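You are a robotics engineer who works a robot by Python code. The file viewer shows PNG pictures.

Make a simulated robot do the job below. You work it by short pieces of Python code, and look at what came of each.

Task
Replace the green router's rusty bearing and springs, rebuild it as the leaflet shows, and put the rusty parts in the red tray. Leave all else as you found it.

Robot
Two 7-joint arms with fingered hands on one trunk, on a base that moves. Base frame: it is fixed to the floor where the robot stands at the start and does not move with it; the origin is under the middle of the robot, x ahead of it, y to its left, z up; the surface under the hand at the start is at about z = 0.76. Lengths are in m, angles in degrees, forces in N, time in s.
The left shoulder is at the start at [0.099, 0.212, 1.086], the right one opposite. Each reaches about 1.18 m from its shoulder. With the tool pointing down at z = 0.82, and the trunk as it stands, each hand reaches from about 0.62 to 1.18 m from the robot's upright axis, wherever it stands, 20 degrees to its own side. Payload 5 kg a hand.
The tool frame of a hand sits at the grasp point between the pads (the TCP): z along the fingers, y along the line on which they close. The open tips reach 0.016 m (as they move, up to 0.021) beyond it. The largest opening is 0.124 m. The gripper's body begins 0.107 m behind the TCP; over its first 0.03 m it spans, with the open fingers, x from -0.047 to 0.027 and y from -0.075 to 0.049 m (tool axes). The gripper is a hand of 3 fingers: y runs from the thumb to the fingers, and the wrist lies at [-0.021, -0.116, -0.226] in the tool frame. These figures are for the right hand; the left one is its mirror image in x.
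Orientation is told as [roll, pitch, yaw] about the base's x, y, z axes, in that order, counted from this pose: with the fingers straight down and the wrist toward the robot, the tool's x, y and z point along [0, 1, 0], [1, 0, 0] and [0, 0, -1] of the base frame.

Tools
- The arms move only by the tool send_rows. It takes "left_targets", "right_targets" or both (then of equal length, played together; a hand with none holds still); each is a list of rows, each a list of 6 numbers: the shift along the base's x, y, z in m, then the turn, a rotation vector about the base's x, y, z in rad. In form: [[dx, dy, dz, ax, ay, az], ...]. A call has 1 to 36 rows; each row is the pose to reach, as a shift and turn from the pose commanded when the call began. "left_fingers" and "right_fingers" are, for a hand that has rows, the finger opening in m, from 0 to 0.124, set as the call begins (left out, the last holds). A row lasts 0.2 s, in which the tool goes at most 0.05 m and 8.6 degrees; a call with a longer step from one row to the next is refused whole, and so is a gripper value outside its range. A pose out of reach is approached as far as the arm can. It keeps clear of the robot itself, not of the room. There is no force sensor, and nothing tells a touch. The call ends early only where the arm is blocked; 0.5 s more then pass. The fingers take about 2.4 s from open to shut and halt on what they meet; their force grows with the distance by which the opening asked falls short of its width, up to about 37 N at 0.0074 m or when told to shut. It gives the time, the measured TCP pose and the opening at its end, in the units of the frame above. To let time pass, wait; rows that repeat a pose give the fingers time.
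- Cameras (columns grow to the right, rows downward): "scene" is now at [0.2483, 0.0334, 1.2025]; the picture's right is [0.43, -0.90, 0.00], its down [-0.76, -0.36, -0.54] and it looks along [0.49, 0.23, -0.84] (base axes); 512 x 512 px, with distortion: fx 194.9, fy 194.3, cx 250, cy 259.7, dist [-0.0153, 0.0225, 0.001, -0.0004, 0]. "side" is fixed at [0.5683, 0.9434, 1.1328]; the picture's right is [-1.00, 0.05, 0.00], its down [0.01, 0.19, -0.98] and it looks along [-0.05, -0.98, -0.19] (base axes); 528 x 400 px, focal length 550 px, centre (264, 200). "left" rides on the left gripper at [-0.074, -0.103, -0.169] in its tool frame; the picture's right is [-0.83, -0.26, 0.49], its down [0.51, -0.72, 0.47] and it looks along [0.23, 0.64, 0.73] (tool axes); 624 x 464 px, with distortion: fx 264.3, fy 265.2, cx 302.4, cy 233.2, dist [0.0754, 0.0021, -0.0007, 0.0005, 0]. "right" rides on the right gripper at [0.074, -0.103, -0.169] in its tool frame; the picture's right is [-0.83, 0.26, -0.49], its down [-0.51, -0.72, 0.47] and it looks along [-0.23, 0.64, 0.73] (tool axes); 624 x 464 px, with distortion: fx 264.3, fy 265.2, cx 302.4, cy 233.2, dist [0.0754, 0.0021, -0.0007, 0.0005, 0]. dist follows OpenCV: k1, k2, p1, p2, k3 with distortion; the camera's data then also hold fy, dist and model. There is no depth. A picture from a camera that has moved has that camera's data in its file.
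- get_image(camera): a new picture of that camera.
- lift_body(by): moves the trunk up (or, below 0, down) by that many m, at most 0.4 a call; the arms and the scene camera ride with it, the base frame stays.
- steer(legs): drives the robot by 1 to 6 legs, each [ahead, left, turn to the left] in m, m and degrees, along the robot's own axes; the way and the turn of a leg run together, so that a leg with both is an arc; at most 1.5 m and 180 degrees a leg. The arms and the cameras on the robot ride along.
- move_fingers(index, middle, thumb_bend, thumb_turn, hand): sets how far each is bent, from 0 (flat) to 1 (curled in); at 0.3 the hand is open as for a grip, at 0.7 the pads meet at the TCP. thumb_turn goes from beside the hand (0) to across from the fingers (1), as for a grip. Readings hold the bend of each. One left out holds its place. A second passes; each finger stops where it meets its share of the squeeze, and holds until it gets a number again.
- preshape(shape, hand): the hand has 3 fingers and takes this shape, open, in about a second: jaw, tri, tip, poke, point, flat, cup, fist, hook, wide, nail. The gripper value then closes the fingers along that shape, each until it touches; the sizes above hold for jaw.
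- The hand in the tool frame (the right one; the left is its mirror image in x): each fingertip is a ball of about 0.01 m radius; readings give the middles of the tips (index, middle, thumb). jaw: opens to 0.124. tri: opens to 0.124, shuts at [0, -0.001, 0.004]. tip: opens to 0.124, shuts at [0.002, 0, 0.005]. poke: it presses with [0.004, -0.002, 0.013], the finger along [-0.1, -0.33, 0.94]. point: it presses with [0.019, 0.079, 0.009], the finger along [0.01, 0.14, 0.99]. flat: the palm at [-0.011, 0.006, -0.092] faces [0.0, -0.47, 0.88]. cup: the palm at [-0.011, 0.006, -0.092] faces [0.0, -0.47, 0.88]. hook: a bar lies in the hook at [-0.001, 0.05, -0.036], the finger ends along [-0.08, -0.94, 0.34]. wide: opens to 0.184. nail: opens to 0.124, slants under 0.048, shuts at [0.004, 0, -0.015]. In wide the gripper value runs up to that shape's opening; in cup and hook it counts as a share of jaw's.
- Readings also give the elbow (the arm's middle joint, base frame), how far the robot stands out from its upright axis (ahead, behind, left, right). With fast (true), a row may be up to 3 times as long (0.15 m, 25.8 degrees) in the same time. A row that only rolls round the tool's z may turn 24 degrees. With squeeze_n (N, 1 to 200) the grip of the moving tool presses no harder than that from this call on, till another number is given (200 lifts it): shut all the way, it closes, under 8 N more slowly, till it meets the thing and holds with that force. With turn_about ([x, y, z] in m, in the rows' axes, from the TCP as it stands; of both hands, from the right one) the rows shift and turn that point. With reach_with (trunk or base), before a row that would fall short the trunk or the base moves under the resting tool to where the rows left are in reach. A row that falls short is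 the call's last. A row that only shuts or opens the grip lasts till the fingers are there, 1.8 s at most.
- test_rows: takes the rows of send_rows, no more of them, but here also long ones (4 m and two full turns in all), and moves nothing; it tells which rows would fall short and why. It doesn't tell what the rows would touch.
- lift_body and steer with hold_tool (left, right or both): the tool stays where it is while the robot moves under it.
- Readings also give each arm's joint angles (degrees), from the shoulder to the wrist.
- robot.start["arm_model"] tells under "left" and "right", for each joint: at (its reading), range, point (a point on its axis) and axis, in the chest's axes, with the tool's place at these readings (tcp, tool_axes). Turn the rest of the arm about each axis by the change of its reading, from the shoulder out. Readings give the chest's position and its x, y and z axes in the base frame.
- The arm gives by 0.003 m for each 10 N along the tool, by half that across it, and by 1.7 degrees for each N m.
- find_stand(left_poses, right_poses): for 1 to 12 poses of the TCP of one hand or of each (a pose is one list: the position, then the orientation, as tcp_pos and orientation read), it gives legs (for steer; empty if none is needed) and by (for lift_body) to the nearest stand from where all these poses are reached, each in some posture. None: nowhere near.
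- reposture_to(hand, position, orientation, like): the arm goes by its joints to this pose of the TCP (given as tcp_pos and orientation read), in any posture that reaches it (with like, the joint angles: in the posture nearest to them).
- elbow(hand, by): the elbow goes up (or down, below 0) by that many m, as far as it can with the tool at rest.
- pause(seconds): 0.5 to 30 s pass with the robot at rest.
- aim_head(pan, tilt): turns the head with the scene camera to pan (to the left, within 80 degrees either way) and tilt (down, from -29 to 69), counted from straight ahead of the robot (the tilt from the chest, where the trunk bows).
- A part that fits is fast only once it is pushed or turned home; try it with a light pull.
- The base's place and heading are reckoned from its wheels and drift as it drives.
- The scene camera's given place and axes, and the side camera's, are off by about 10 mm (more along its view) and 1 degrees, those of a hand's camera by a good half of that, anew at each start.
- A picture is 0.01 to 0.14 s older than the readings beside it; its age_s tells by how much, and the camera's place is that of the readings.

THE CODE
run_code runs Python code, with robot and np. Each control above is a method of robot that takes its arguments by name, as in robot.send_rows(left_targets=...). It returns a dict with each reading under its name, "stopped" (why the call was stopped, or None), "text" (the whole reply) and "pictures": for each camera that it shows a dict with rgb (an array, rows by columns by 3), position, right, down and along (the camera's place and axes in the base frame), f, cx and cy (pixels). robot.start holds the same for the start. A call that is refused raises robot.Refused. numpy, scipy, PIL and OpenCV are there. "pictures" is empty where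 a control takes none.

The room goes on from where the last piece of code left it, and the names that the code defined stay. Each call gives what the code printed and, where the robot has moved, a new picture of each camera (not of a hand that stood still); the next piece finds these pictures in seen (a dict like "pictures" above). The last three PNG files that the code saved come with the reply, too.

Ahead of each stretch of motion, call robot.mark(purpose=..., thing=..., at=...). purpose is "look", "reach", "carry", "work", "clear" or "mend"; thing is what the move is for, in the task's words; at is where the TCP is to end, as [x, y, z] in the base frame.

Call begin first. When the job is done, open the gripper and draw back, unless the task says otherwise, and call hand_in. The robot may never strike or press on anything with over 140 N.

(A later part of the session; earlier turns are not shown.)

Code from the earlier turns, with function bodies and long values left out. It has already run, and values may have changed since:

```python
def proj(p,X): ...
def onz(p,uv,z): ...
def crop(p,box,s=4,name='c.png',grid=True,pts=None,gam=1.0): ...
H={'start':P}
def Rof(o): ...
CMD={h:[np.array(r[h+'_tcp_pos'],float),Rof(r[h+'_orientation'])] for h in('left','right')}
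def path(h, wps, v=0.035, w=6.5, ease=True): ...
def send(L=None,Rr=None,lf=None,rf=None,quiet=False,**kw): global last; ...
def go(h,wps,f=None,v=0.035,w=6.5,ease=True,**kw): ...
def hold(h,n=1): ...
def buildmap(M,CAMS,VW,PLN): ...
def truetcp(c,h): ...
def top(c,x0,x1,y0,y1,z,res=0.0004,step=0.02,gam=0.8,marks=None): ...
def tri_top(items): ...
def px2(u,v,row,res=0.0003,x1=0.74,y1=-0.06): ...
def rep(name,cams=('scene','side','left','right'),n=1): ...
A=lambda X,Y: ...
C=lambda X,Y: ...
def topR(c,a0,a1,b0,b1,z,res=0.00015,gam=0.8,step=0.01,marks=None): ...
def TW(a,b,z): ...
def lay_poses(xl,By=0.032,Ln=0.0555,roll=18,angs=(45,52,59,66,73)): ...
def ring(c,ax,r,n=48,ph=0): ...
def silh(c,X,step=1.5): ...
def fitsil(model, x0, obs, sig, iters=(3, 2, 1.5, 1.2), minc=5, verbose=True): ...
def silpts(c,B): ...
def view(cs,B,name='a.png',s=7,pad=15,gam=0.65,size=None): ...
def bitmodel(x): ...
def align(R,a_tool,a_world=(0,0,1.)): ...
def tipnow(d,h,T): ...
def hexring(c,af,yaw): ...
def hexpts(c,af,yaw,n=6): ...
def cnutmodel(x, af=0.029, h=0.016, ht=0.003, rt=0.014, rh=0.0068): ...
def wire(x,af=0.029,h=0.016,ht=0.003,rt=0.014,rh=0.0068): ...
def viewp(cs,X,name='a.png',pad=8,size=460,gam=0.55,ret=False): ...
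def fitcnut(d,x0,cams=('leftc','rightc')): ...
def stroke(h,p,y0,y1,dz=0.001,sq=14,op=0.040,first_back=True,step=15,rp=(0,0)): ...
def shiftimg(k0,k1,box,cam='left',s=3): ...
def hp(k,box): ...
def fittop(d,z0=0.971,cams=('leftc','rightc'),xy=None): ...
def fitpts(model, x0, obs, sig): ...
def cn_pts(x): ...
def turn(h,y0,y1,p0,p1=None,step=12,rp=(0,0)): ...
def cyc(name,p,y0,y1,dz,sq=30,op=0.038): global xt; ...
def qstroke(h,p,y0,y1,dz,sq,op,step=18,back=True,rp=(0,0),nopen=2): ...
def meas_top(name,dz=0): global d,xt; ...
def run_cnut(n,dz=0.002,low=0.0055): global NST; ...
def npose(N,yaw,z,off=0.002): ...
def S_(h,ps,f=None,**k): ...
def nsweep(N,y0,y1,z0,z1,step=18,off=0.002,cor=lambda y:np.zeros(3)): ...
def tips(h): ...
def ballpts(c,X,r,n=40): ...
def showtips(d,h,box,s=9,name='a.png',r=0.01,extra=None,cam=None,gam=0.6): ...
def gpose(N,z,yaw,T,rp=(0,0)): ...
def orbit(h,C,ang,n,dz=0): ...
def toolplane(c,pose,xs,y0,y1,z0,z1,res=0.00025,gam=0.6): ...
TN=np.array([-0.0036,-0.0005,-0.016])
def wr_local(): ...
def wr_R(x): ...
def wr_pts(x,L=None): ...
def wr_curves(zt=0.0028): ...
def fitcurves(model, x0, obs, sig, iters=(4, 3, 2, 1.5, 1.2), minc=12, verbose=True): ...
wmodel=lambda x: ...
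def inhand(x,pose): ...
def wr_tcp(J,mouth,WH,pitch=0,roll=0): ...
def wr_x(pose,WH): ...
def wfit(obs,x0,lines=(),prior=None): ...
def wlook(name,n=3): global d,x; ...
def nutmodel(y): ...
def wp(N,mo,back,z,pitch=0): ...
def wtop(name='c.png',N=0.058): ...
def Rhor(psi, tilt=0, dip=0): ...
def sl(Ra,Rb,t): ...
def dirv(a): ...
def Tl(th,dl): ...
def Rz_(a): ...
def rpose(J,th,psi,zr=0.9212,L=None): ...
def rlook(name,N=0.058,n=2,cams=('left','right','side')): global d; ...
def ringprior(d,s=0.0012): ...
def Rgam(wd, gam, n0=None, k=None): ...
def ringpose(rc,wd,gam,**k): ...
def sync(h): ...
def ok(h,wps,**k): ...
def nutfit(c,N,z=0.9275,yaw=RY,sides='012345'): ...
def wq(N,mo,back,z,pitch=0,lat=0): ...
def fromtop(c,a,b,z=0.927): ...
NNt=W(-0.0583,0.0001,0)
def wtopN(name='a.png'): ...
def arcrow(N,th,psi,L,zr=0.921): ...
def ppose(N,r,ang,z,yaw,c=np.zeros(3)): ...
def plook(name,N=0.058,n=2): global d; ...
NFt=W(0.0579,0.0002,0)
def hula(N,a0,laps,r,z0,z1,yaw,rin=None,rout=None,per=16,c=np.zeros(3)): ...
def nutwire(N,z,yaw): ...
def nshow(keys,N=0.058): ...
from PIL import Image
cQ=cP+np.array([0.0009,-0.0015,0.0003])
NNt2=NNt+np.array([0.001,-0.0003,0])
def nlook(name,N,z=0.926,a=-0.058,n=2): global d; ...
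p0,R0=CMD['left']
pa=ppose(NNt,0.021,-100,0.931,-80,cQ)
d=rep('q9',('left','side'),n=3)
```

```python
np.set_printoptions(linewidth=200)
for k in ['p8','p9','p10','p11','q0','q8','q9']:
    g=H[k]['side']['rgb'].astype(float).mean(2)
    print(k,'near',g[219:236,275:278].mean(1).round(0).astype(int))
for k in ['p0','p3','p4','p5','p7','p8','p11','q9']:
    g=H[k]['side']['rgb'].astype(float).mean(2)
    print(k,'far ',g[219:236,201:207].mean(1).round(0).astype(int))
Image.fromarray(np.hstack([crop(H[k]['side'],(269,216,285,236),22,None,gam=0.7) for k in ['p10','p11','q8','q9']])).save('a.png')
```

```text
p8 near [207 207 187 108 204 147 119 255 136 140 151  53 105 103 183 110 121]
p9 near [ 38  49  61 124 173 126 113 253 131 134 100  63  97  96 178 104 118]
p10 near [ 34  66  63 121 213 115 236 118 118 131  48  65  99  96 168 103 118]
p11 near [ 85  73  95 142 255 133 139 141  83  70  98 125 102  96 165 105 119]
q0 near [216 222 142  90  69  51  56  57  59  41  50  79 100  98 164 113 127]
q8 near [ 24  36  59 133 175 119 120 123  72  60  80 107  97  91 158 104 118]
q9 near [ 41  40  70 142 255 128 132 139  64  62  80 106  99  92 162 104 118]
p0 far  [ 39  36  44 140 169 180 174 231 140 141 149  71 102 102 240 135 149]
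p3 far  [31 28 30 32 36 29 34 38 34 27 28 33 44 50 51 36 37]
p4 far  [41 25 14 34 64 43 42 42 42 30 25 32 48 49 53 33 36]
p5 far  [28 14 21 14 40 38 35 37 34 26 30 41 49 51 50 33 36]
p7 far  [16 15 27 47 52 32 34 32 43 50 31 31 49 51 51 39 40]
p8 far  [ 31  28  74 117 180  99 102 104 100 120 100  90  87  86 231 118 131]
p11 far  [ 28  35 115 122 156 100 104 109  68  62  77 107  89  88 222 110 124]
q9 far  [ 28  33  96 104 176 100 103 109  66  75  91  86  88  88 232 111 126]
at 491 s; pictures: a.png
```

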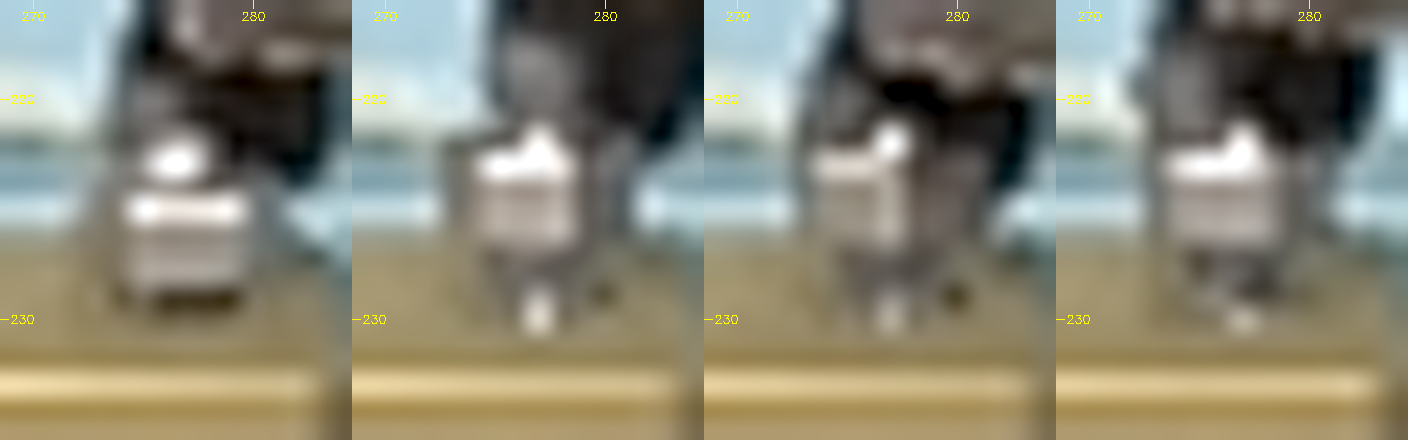

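```python
pg,Rg=gpose(NNt2,0.9325,-130,TN)
robot.mark(purpose='reach',thing='near stud nut',at=[float(v) for v in pg])
p0,R0=CMD['left']
wps=[(p0+[0,0,0.025],None),(pg+[0,0,0.06],Rof([0,0,-112]))]
print(ok('left',wps+[(pg+[0,0,0.03],Rg),(pg,Rg),gpose(NNt2,0.9325,-62,TN)]))
go('left',wps,v=0.03,w=7.5)
last=robot.preshape(shape='nail',hand='left')
rows=[(pg+[0,0,z],Rof([0,0,y])) for z,y in((0.058,-114),(0.054,-118),(0.048,-123),(0.042,-127),(0.036,-130),(0.03,-130),(0.024,-130),(0.018,-130),(0.012,-130),(0.006,-130),(0.002,-130),(0,-130))]
send(L=rows,lf=0.024)
nlook('q10',NNt2,0.926)
```

```text
True
t 492.8 stopped None
left [0.5007, 0.0836, 0.9768] [0.4, 0.2, -111.9] w 0.0 err mm [-0.2 -0.1  0.3] deg [ 0.  -0.4  0.1] 
   tips [[-0.0052, 0.001, 0.0041], [0.0131, -0.0045, -0.056], [-0.0076, -0.0038, -0.0505]] q [105.0, 49.4, -80.0, 111.0, 112.5, -70.9, -55.4]
t 496.5 stopped None
left [0.5005, 0.0841, 0.9148] [0.1, 0.1, -130.0] w 0.024 err mm [-0.4  0.4 -1.7] deg [ 0.  -0.1 -0. ] 
   tips [[-0.0051, 0.0218, -0.0147], [0.0132, -0.0036, -0.0575], [-0.003, -0.0227, -0.0162]] q [100.4, 44.6, -81.2, 104.7, 113.4, -78.7, -74.3]
left true tcp [0.5001 0.0843 0.9161] router [-0.0556 -0.0023  0.9161] dev mm [-0.8  0.6 -0.4] deg [ 0.  -0.2 -0.1]
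at 497 s; pictures: scene, left, side, a.png
```

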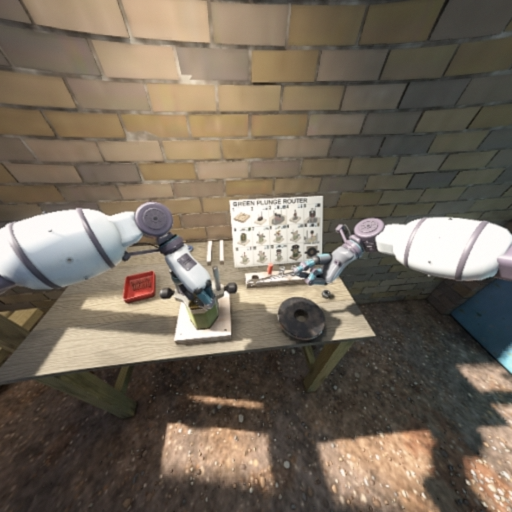

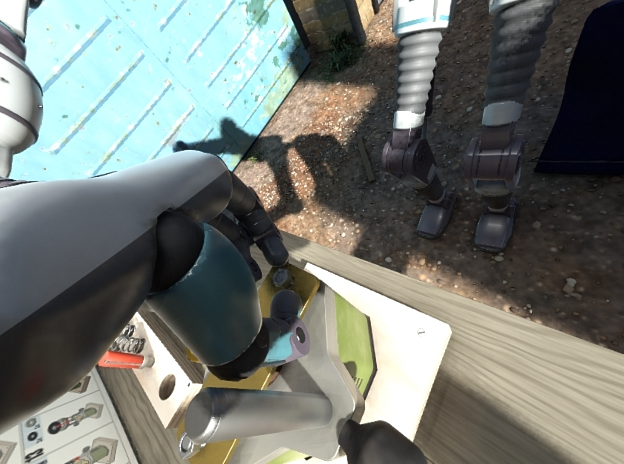

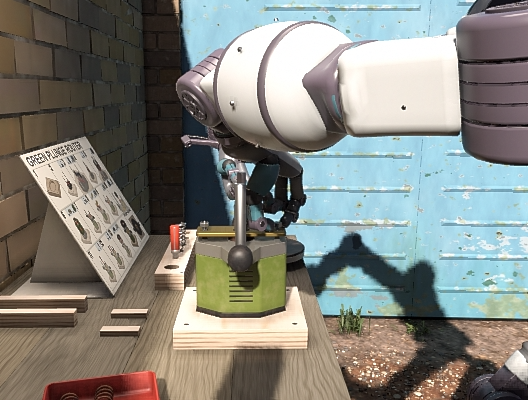

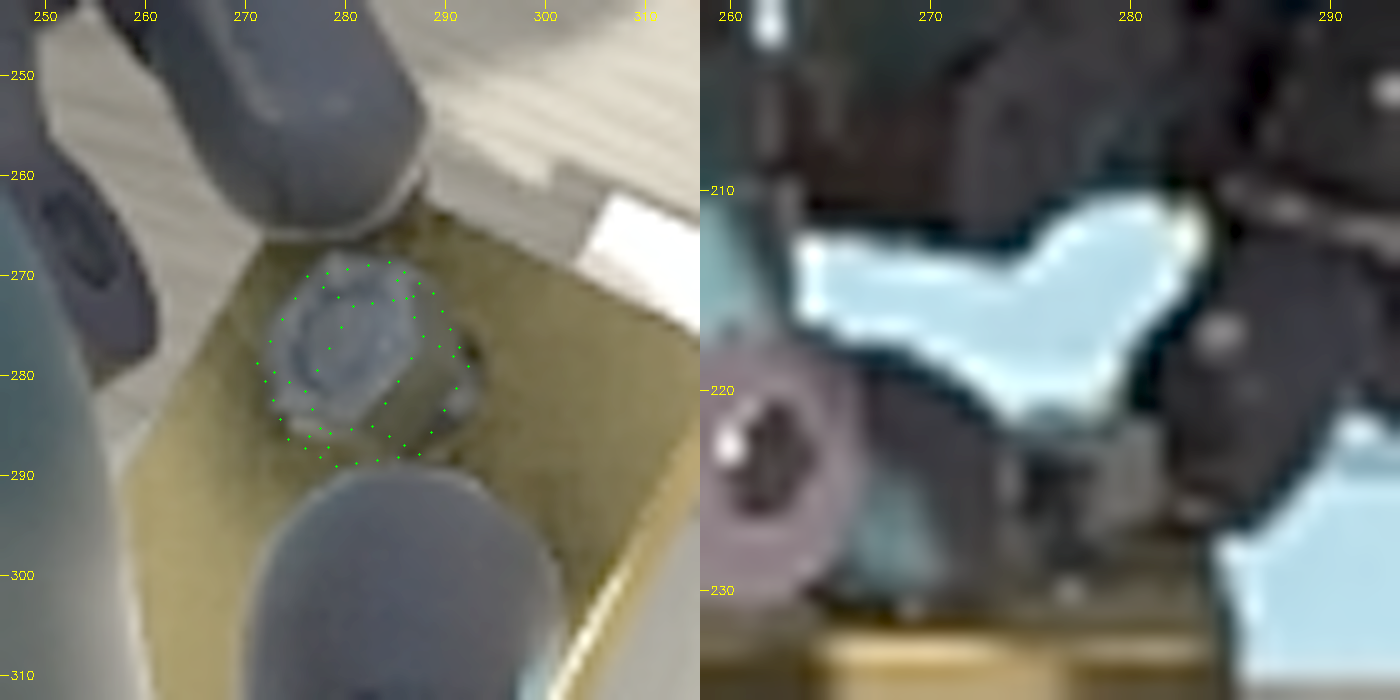

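```python
send(L=hold('left',1),lf=0.0,squeeze_n=14)
robot.mark(purpose='work',thing='near stud nut',at=[float(v) for v in gpose(NNt2,0.937,-66,TN)[0]])
NNt3=NNt2+[0.0003,0,0]
rows=[gpose(NNt3,0.9325+0.0045*(i/8)**1.3,-130+64*i/8,TN) for i in range(1,9)]
send(L=rows)
nlook('q11',NNt2,0.926)
```

```text
t 498.3 stopped None
left [0.5003, 0.0842, 0.9149] [0.1, 0.1, -130.0] w 0.0089 err mm [-0.6  0.5 -1.6] deg [ 0.  -0.1 -0. ] 
   tips [[-0.0064, 0.0141, -0.0152], [0.0126, -0.0048, -0.0652], [-0.0025, -0.0124, -0.0182]] q [100.4, 44.6, -81.2, 104.8, 113.4, -78.6, -74.3]
t 500.4 stopped None
left [0.5024, 0.0874, 0.9218] [0.0, 0.3, -65.9] w 0.0086 err mm [0.2 0.  0.8] deg [0.3 0.1 0.1] 
   tips [[-0.0064, 0.0141, -0.0152], [0.0136, -0.0026, -0.0705], [-0.0018, -0.0136, -0.0163]] q [101.6, 56.8, -85.0, 123.4, 78.4, -51.3, 0.7]
left true tcp [0.501  0.0861 0.9216] router [-0.0547 -0.0004  0.9216] dev mm [-1.3 -1.3  0.6] deg [0.2 0.  0.2]
at 500 s; pictures: scene, left, side, a.png
```

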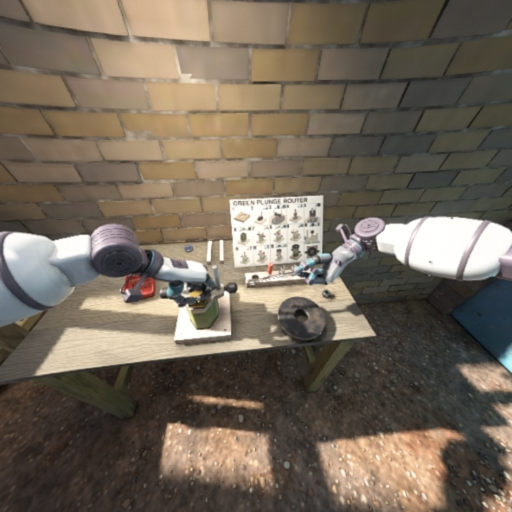

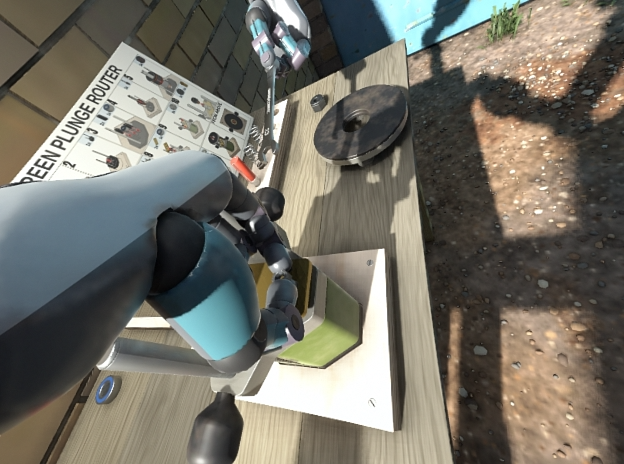

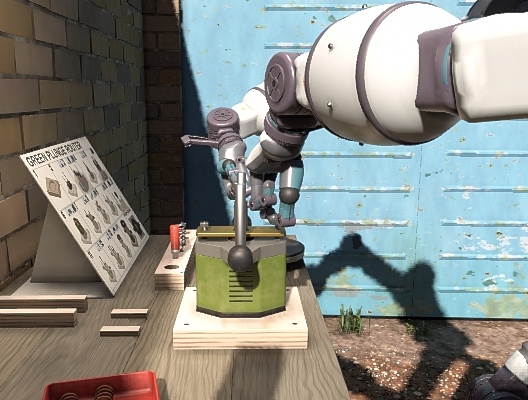

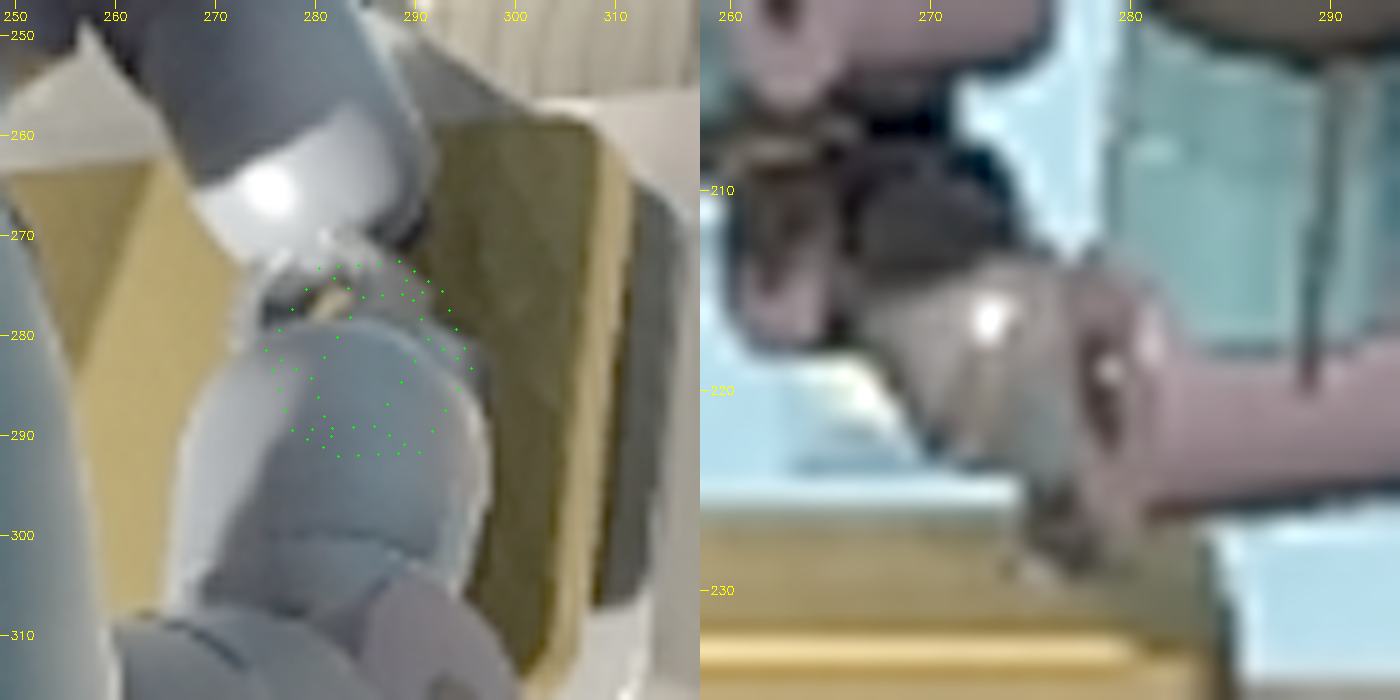

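```python
robot.mark(purpose='carry',thing='near stud nut',at=[0.484,0.26,0.755])
send(L=[gpose(NNt3,z,-66,TN) for z in(0.939,0.942,0.946,0.952,0.960,0.970)])
nlook('q12',NNt2,0.945)
```

```text
t 502.1 stopped None
left [0.5028, 0.0875, 0.9532] [0.1, 0.3, -66.2] w 0.0072 err mm [ 0.6  0.1 -0.8] deg [ 0.3  0.  -0.2] 
   tips [[-0.0064, 0.0131, -0.0146], [0.0136, -0.0026, -0.0705], [-0.0039, -0.0113, -0.0182]] q [103.6, 57.1, -82.9, 124.2, 81.1, -53.8, 0.8]
left true tcp [0.5018 0.0869 0.9539] router [-0.054   0.0004  0.9539] dev mm [-0.4 -0.5 -0.1] deg [ 0.3 -0.1 -0.1]
at 502 s; pictures: scene, left, side, a.png
```

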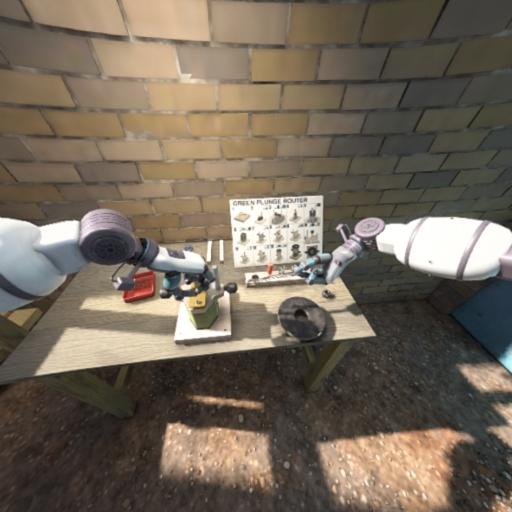

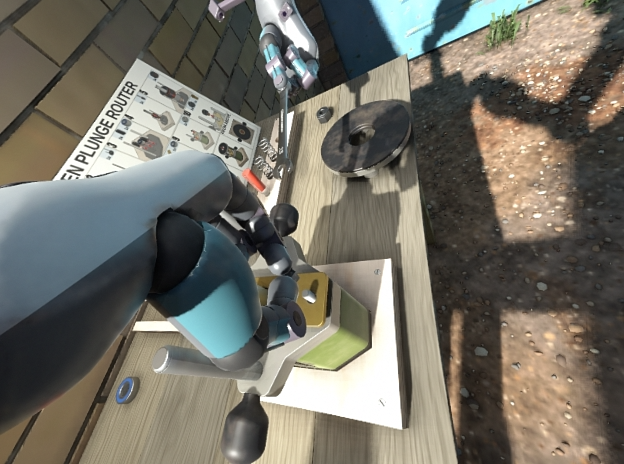

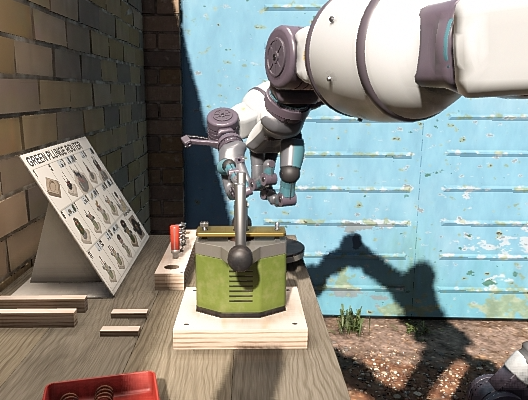

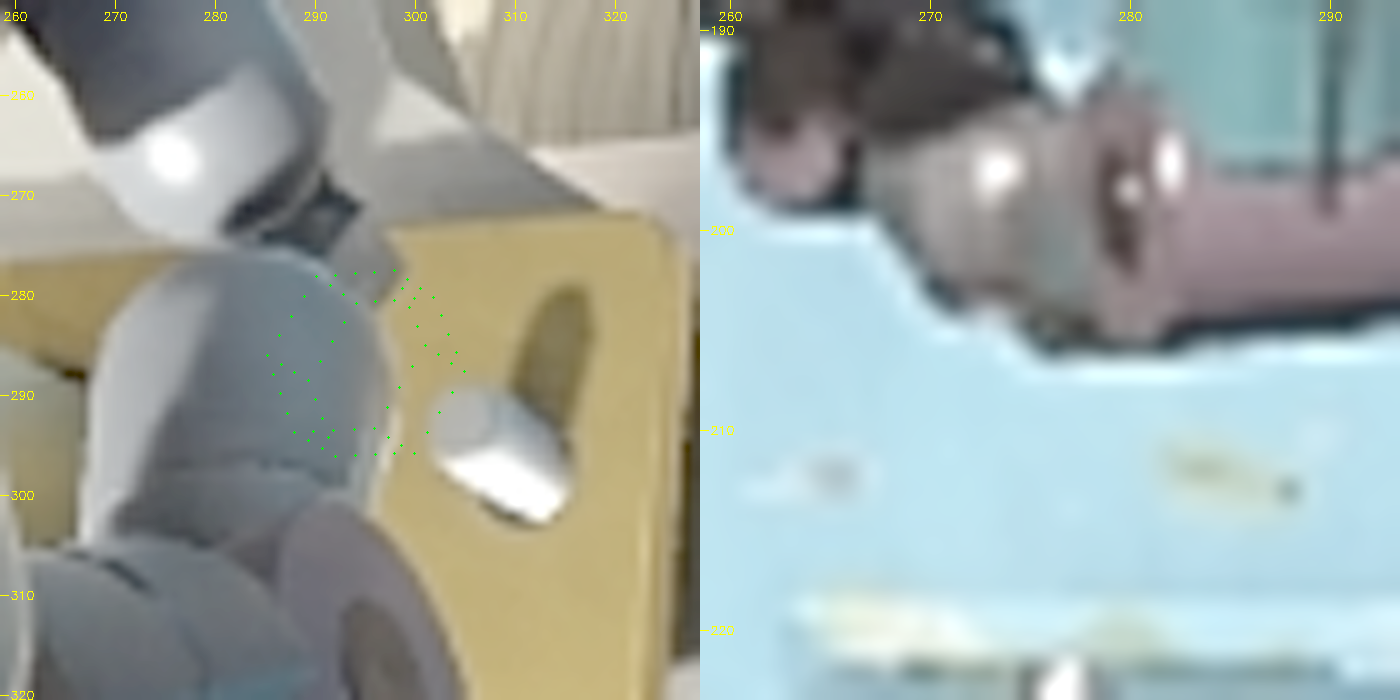

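```python
d=rep('q13',('left','right','side'),n=4)
pp,R=d['leftt'];X=pp+R@np.array([-0.005,0.001,-0.011])
A=crop(d['leftc'],(268,252,308,292),17,None,gam=0.5)
m=proj(d['rightc'],X)[0].astype(int);B=crop(d['rightc'],(m[0]-20,m[1]-20,m[0]+20,m[1]+20),17,None,gam=0.55)
Image.fromarray(np.hstack([A,B])).save('a.png')
```

```text
left true tcp [0.5017 0.0869 0.954 ] router [-0.054   0.0005  0.954 ] dev mm [-0.5 -0.4 -0. ] deg [ 0.3 -0.1 -0.1]
right true tcp [ 0.5573 -0.2331  0.9435] router [ 0.0102 -0.318   0.9435] dev mm [-0.4  0.8  0. ] deg [-0.  -0.1 -0.3]
at 502 s; pictures: a.png
```

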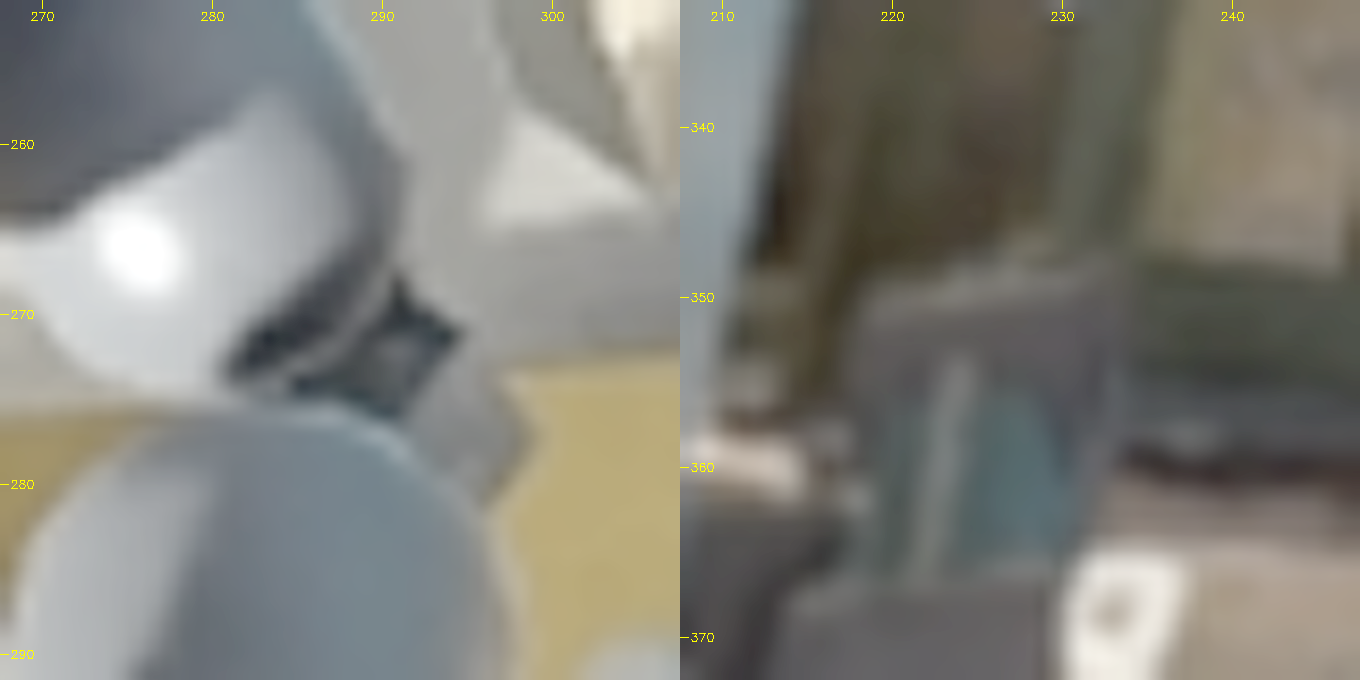

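```python
NP1=np.array([0.475,0.335,0]);NP2=np.array([0.475,0.275,0])
p0,R0=CMD['left']
pd,Rd=gpose(NP1,0.7715,-70,TN);print(pd)
wps=[(np.array([0.478,0.12,0.965]),Rof([0,0,-72])),(np.array([0.474,0.25,0.94]),Rof([0,0,-72])),(pd+[0,0,0.09],Rd),(pd+[0,0,0.02],Rd,0.02)]
if ok('left',wps+[(pd,Rd)]):
    go('left',wps,v=0.025,w=4)
    nlook('q14',NP1,0.7604)
```

```text
[0.4786 0.3358 0.7555]
t 506.1 stopped None
left [0.4789, 0.3342, 0.7772] [0.2, 0.1, -70.1] w 0.0054 err mm [ 0.3 -1.6  1.7] deg [ 0.2 -0.2 -0.1] 
   tips [[-0.0056, 0.0126, -0.0144], [0.0136, -0.0026, -0.0705], [-0.0039, -0.0113, -0.0182]] q [87.0, 76.5, -86.7, 110.5, 103.9, -40.4, -51.5]
left true tcp [0.4783 0.3336 0.7758] router [-0.0841  0.2464  0.7758] dev mm [-0.3 -2.2  0.3] deg [ 0.2 -0.1  0.1]
at 506 s; pictures: scene, left, side, a.png
```

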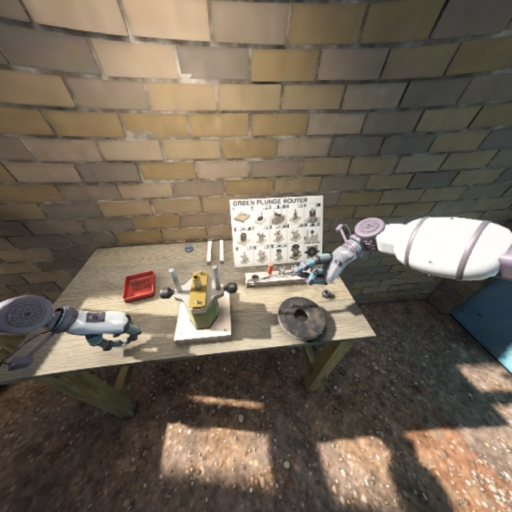

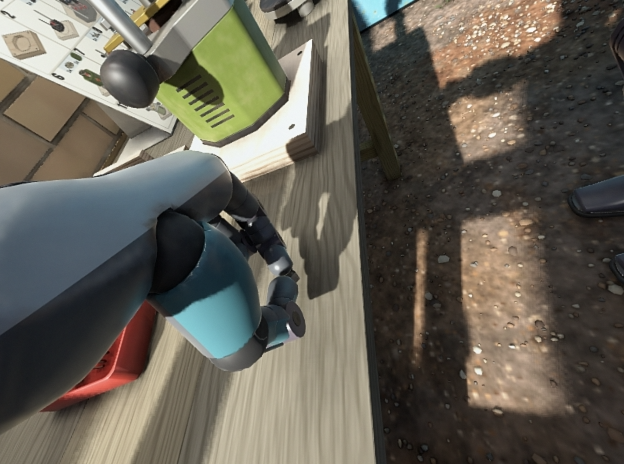

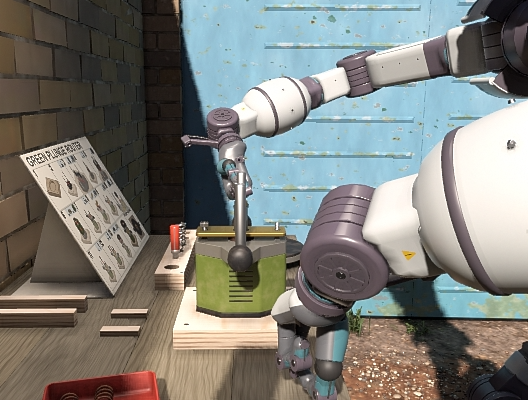

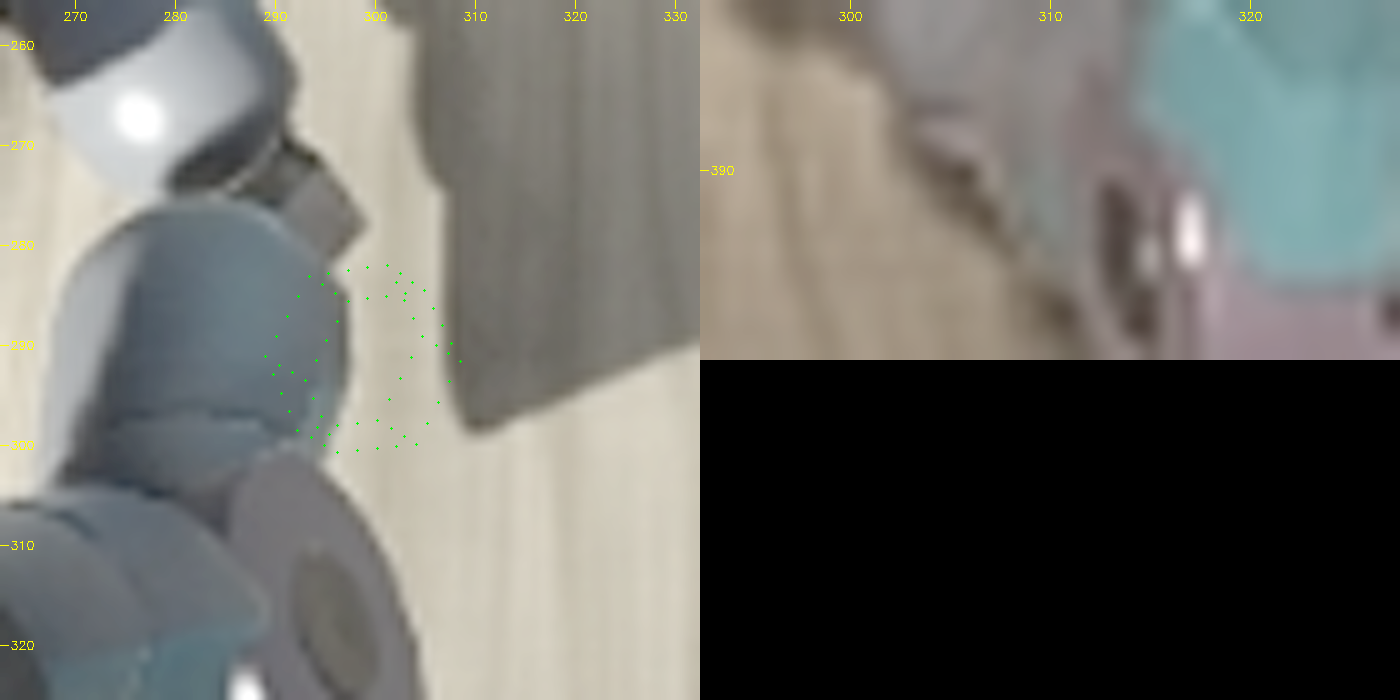

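```python
send(L=[(pd+[0,0,z],Rd) for z in(0.013,0.007,0.003,0.001,0.0005)],quiet=True)
send(L=hold('left',1),lf=0.014,quiet=True)
robot.mark(purpose='clear',thing='near stud nut',at=[float(v) for v in pd+[0,0,0.03]])
send(L=hold('left',2)+[(pd+[0,0,z],Rd) for z in(0.002,0.008,0.018,0.03)],lf=0.026)
nlook('q15',NP1,0.7604)
```

```text
t 511.2 stopped None
left [0.478, 0.3352, 0.7851] [0.2, 0.2, -70.1] w 0.0264 err mm [-0.6 -0.6 -0.4] deg [ 0.3 -0.1 -0.1] 
   tips [[-0.0046, 0.0233, -0.0134], [0.0128, -0.0041, -0.0567], [-0.0034, -0.0243, -0.0156]] q [89.1, 77.2, -88.0, 111.3, 104.2, -40.8, -50.9]
left true tcp [0.477  0.3339 0.7854] router [-0.0854  0.2467  0.7854] dev mm [-1.5 -1.8 -0.1] deg [ 0.2 -0.2 -0. ]
at 511 s; pictures: scene, left, side, a.png
```

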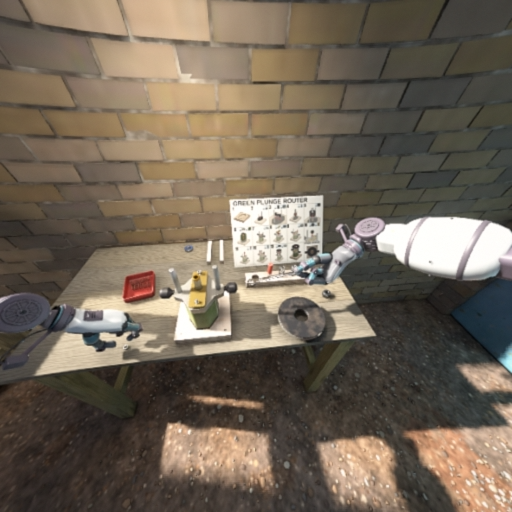

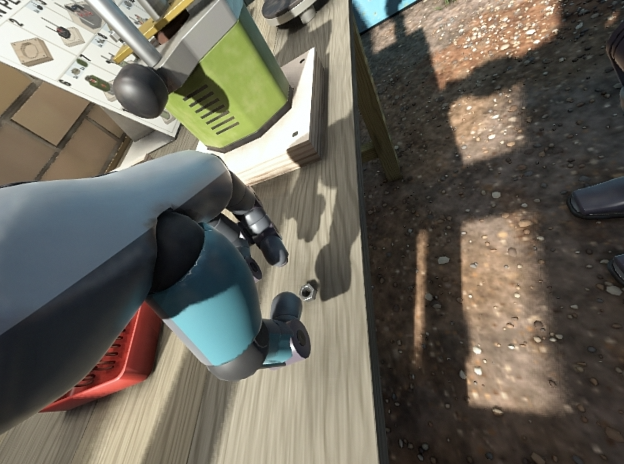

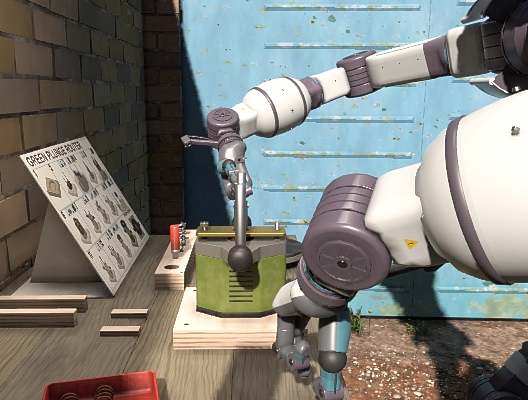

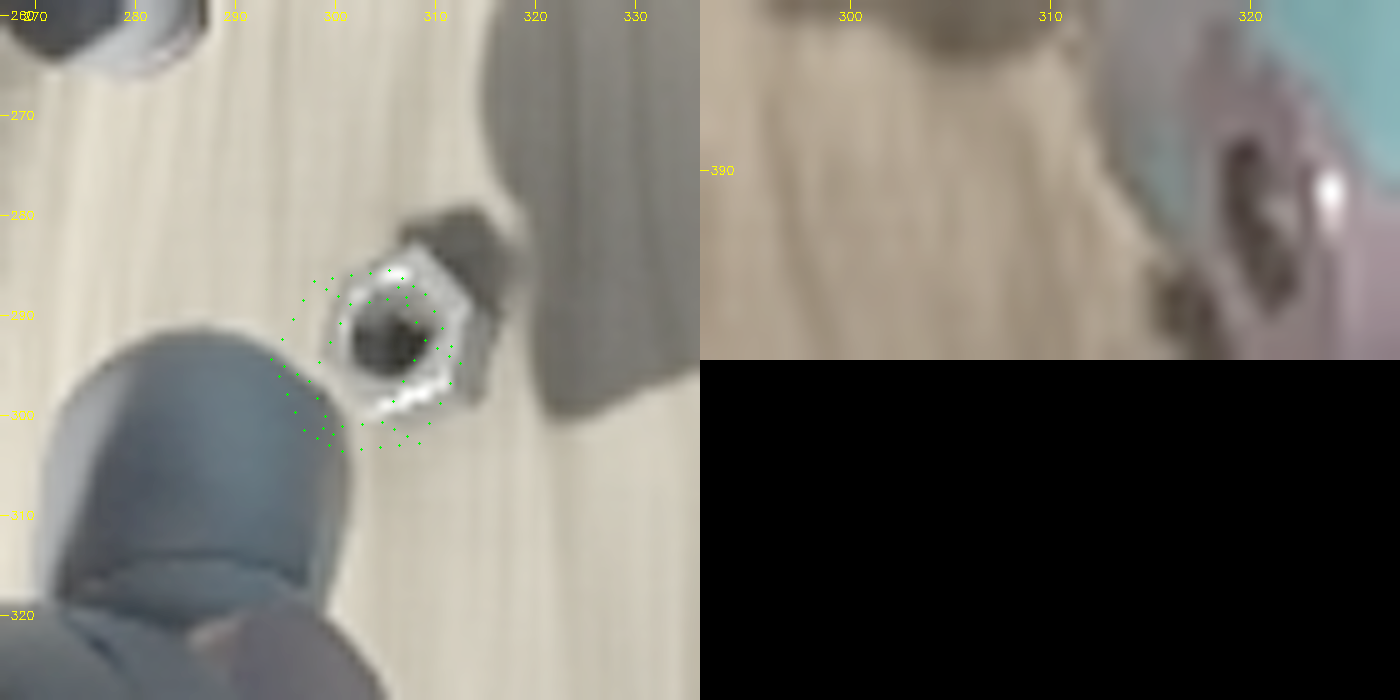

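```python
NP1t=onz(d['leftc'],(305.8,291.7),0.7669)[0];print(NP1t)
NFt2=NFt+np.array([0.001,0.0003,0])
pg,Rg=gpose(NFt2,0.936,-120,TN)
robot.mark(purpose='reach',thing='far stud nut',at=[float(v) for v in pg])
wps=[(np.array([0.50,0.33,0.88]),Rof([0,0,-78])),(np.array([0.60,0.28,0.99]),Rof([0,0,-92])),(np.array([0.622,0.16,1.0]),Rof([0,0,-105])),(pg+[0,0,0.05],Rof([0,0,-117])),(pg+[0,0,0.018],Rg,0.015)]
if ok('left',wps+[(pg,Rg),gpose(NFt2,0.94,-50,TN)]):
    go('left',wps,v=0.035,f=0.024)
    nlook('q16',NFt2,0.926)
```

```text
[0.4706 0.3341 0.7669]
t 515.3 stopped None
left [0.6182, 0.081, 0.9378] [0.1, 0.0, -119.9] w 0.0254 err mm [ 0.8 -0.7 -0.2] deg [-0.  -0.1  0.1] 
   tips [[-0.0054, 0.0226, -0.0142], [0.0128, -0.0041, -0.0567], [-0.0026, -0.0228, -0.0177]] q [104.4, 38.2, -81.1, 87.3, 115.6, -79.6, -74.6]
left true tcp [0.6168 0.0804 0.9371] router [ 0.0612 -0.003   0.9371] dev mm [-0.7 -1.3 -0.9] deg [ 0.  -0.1  0. ]
at 515 s; pictures: scene, left, side, a.png
```

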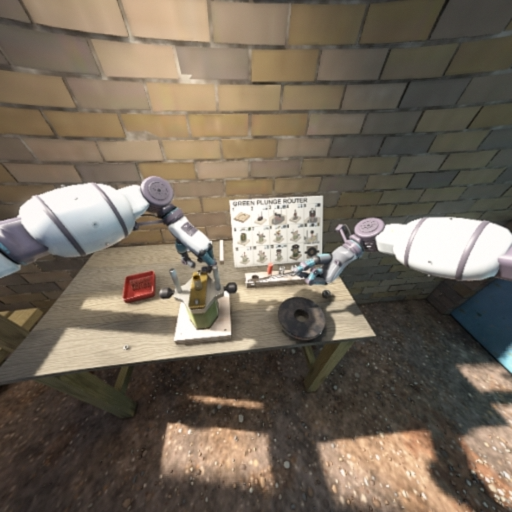

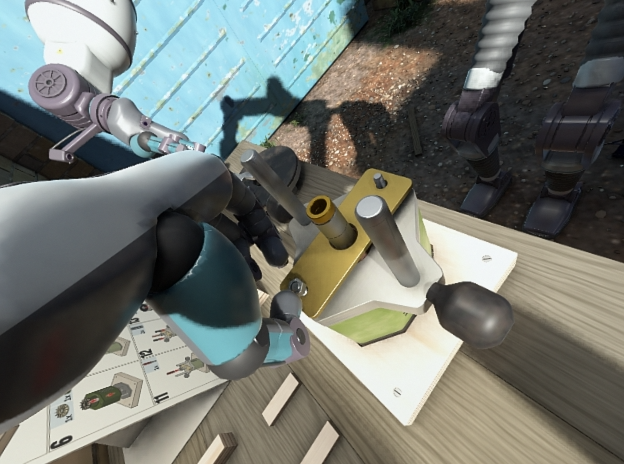

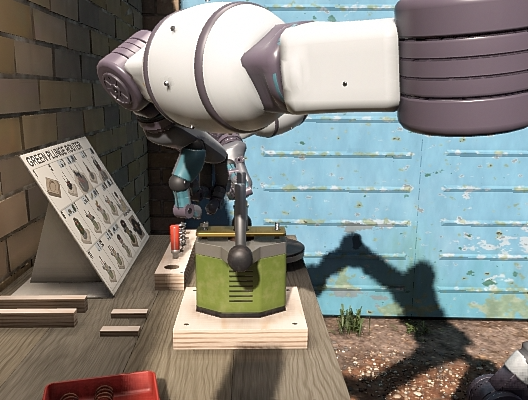

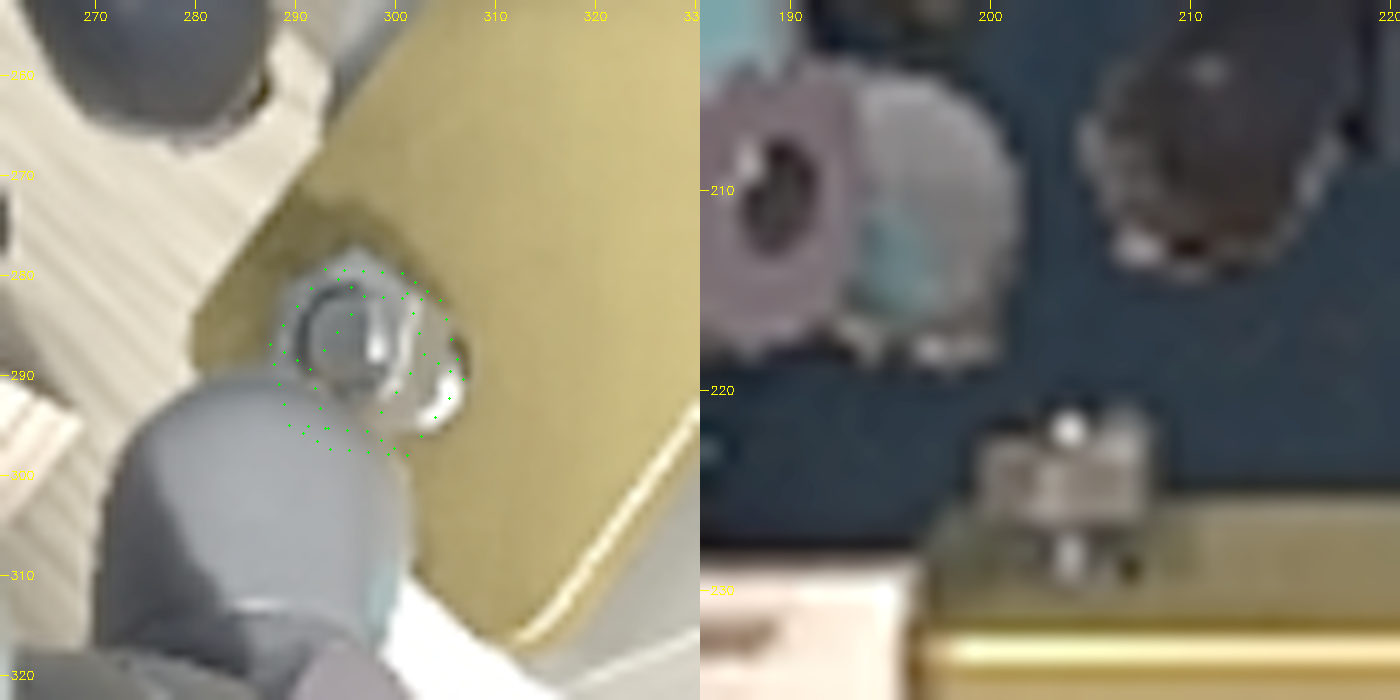

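```python
send(L=[(pg+[0,0,z],Rg) for z in(0.012,0.006,0.002,-0.0005)],quiet=True)
send(L=hold('left',1),lf=0.0,squeeze_n=12)
robot.mark(purpose='work',thing='far stud nut',at=[float(v) for v in gpose(NFt2,0.941,-56,TN)[0]])
rows=[gpose(NFt2,0.9355+0.005*(i/8)**1.5,-120+64*i/8,TN) for i in range(1,9)]
send(L=rows)
nlook('q17',NFt2,0.926)
```

```text
t 518.2 stopped None
left [0.6192, 0.0813, 0.9202] [0.1, 0.0, -119.9] w 0.009 err mm [ 1.8 -0.4  0.7] deg [-0.  -0.1  0.1] 
   tips [[-0.0064, 0.0142, -0.015], [0.0131, -0.0055, -0.0602], [-0.0029, -0.0142, -0.0169]] q [103.9, 38.0, -82.2, 86.7, 115.4, -78.4, -75.7]
t 520.3 stopped None
left [0.6175, 0.0871, 0.9252] [0.0, 0.0, -55.9] w 0.006 err mm [-0.3  1.6  0.7] deg [0.  0.  0.1] 
   tips [[-0.0059, 0.0109, -0.016], [0.0127, -0.0036, -0.0704], [-0.0029, -0.0142, -0.0169]] q [106.7, 49.9, -88.7, 108.7, 79.2, -49.0, 4.4]
left true tcp [0.6174 0.0856 0.9243] router [0.0616 0.0022 0.9243] dev mm [-0.5  0.  -0.2] deg [ 0.  -0.1  0.2]
at 520 s; pictures: scene, left, side, a.png
```

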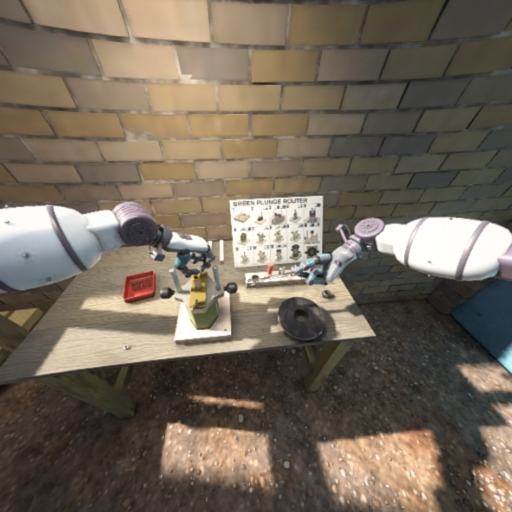

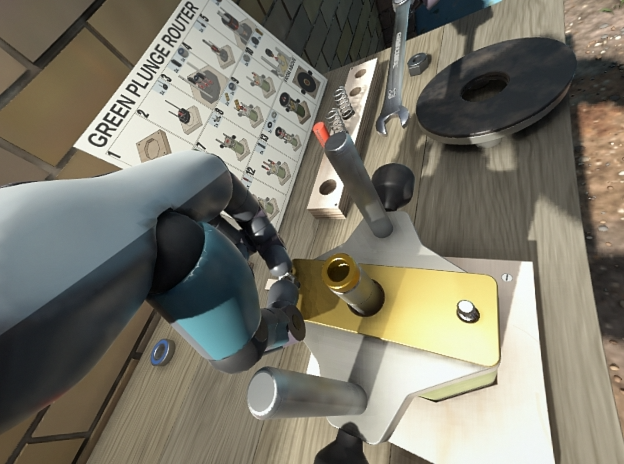

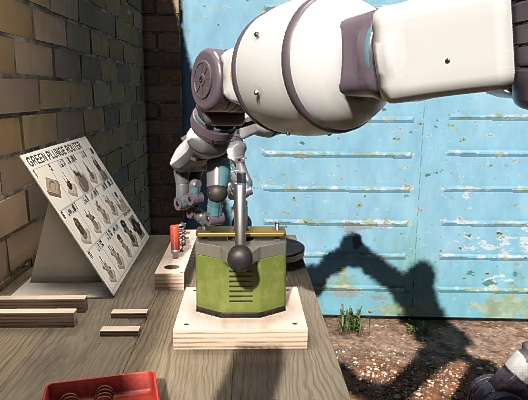

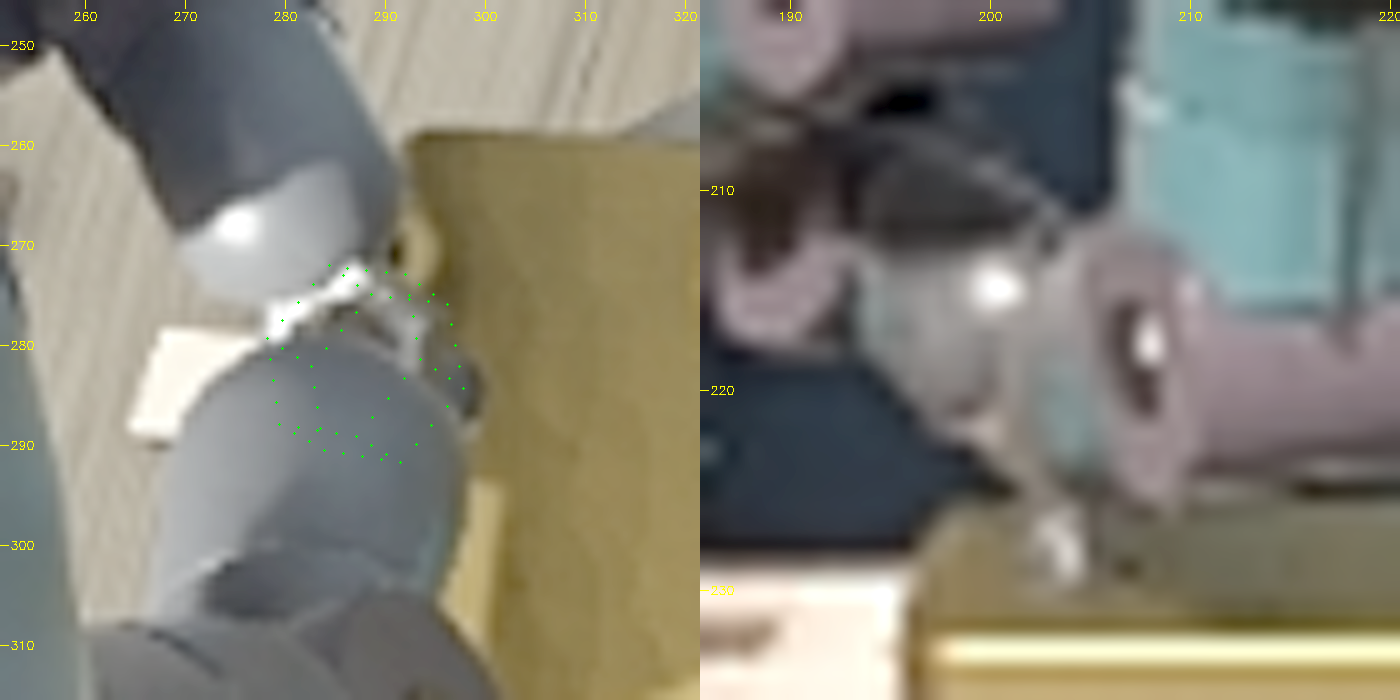

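```python
d=rep('q18',('left','right','side'),n=4)
X=np.r_[NFt2[:2],0.931]
A=crop(d['leftc'],(270,260,304,294),18,None,gam=0.5)
m=proj(d['rightc'],X)[0].astype(int);B=crop(d['rightc'],(m[0]-17,m[1]-17,m[0]+17,m[1]+17),18,None,gam=0.55)
Image.fromarray(np.hstack([A,B])).save('a.png')
Image.fromarray(np.hstack([crop(H[k]['side'],(193,214,215,236),28,None,gam=0.6) for k in('q16','q18')])).save('b.png')
```

```text
left true tcp [0.6174 0.0856 0.9243] router [0.0616 0.0022 0.9243] dev mm [-0.5  0.  -0.2] deg [ 0.  -0.1  0.2]
right true tcp [ 0.5573 -0.2336  0.9436] router [ 0.0102 -0.3184  0.9436] dev mm [-0.4  0.3  0.2] deg [-0.1 -0.1 -0.2]
at 520 s; pictures: a.png, b.png
```

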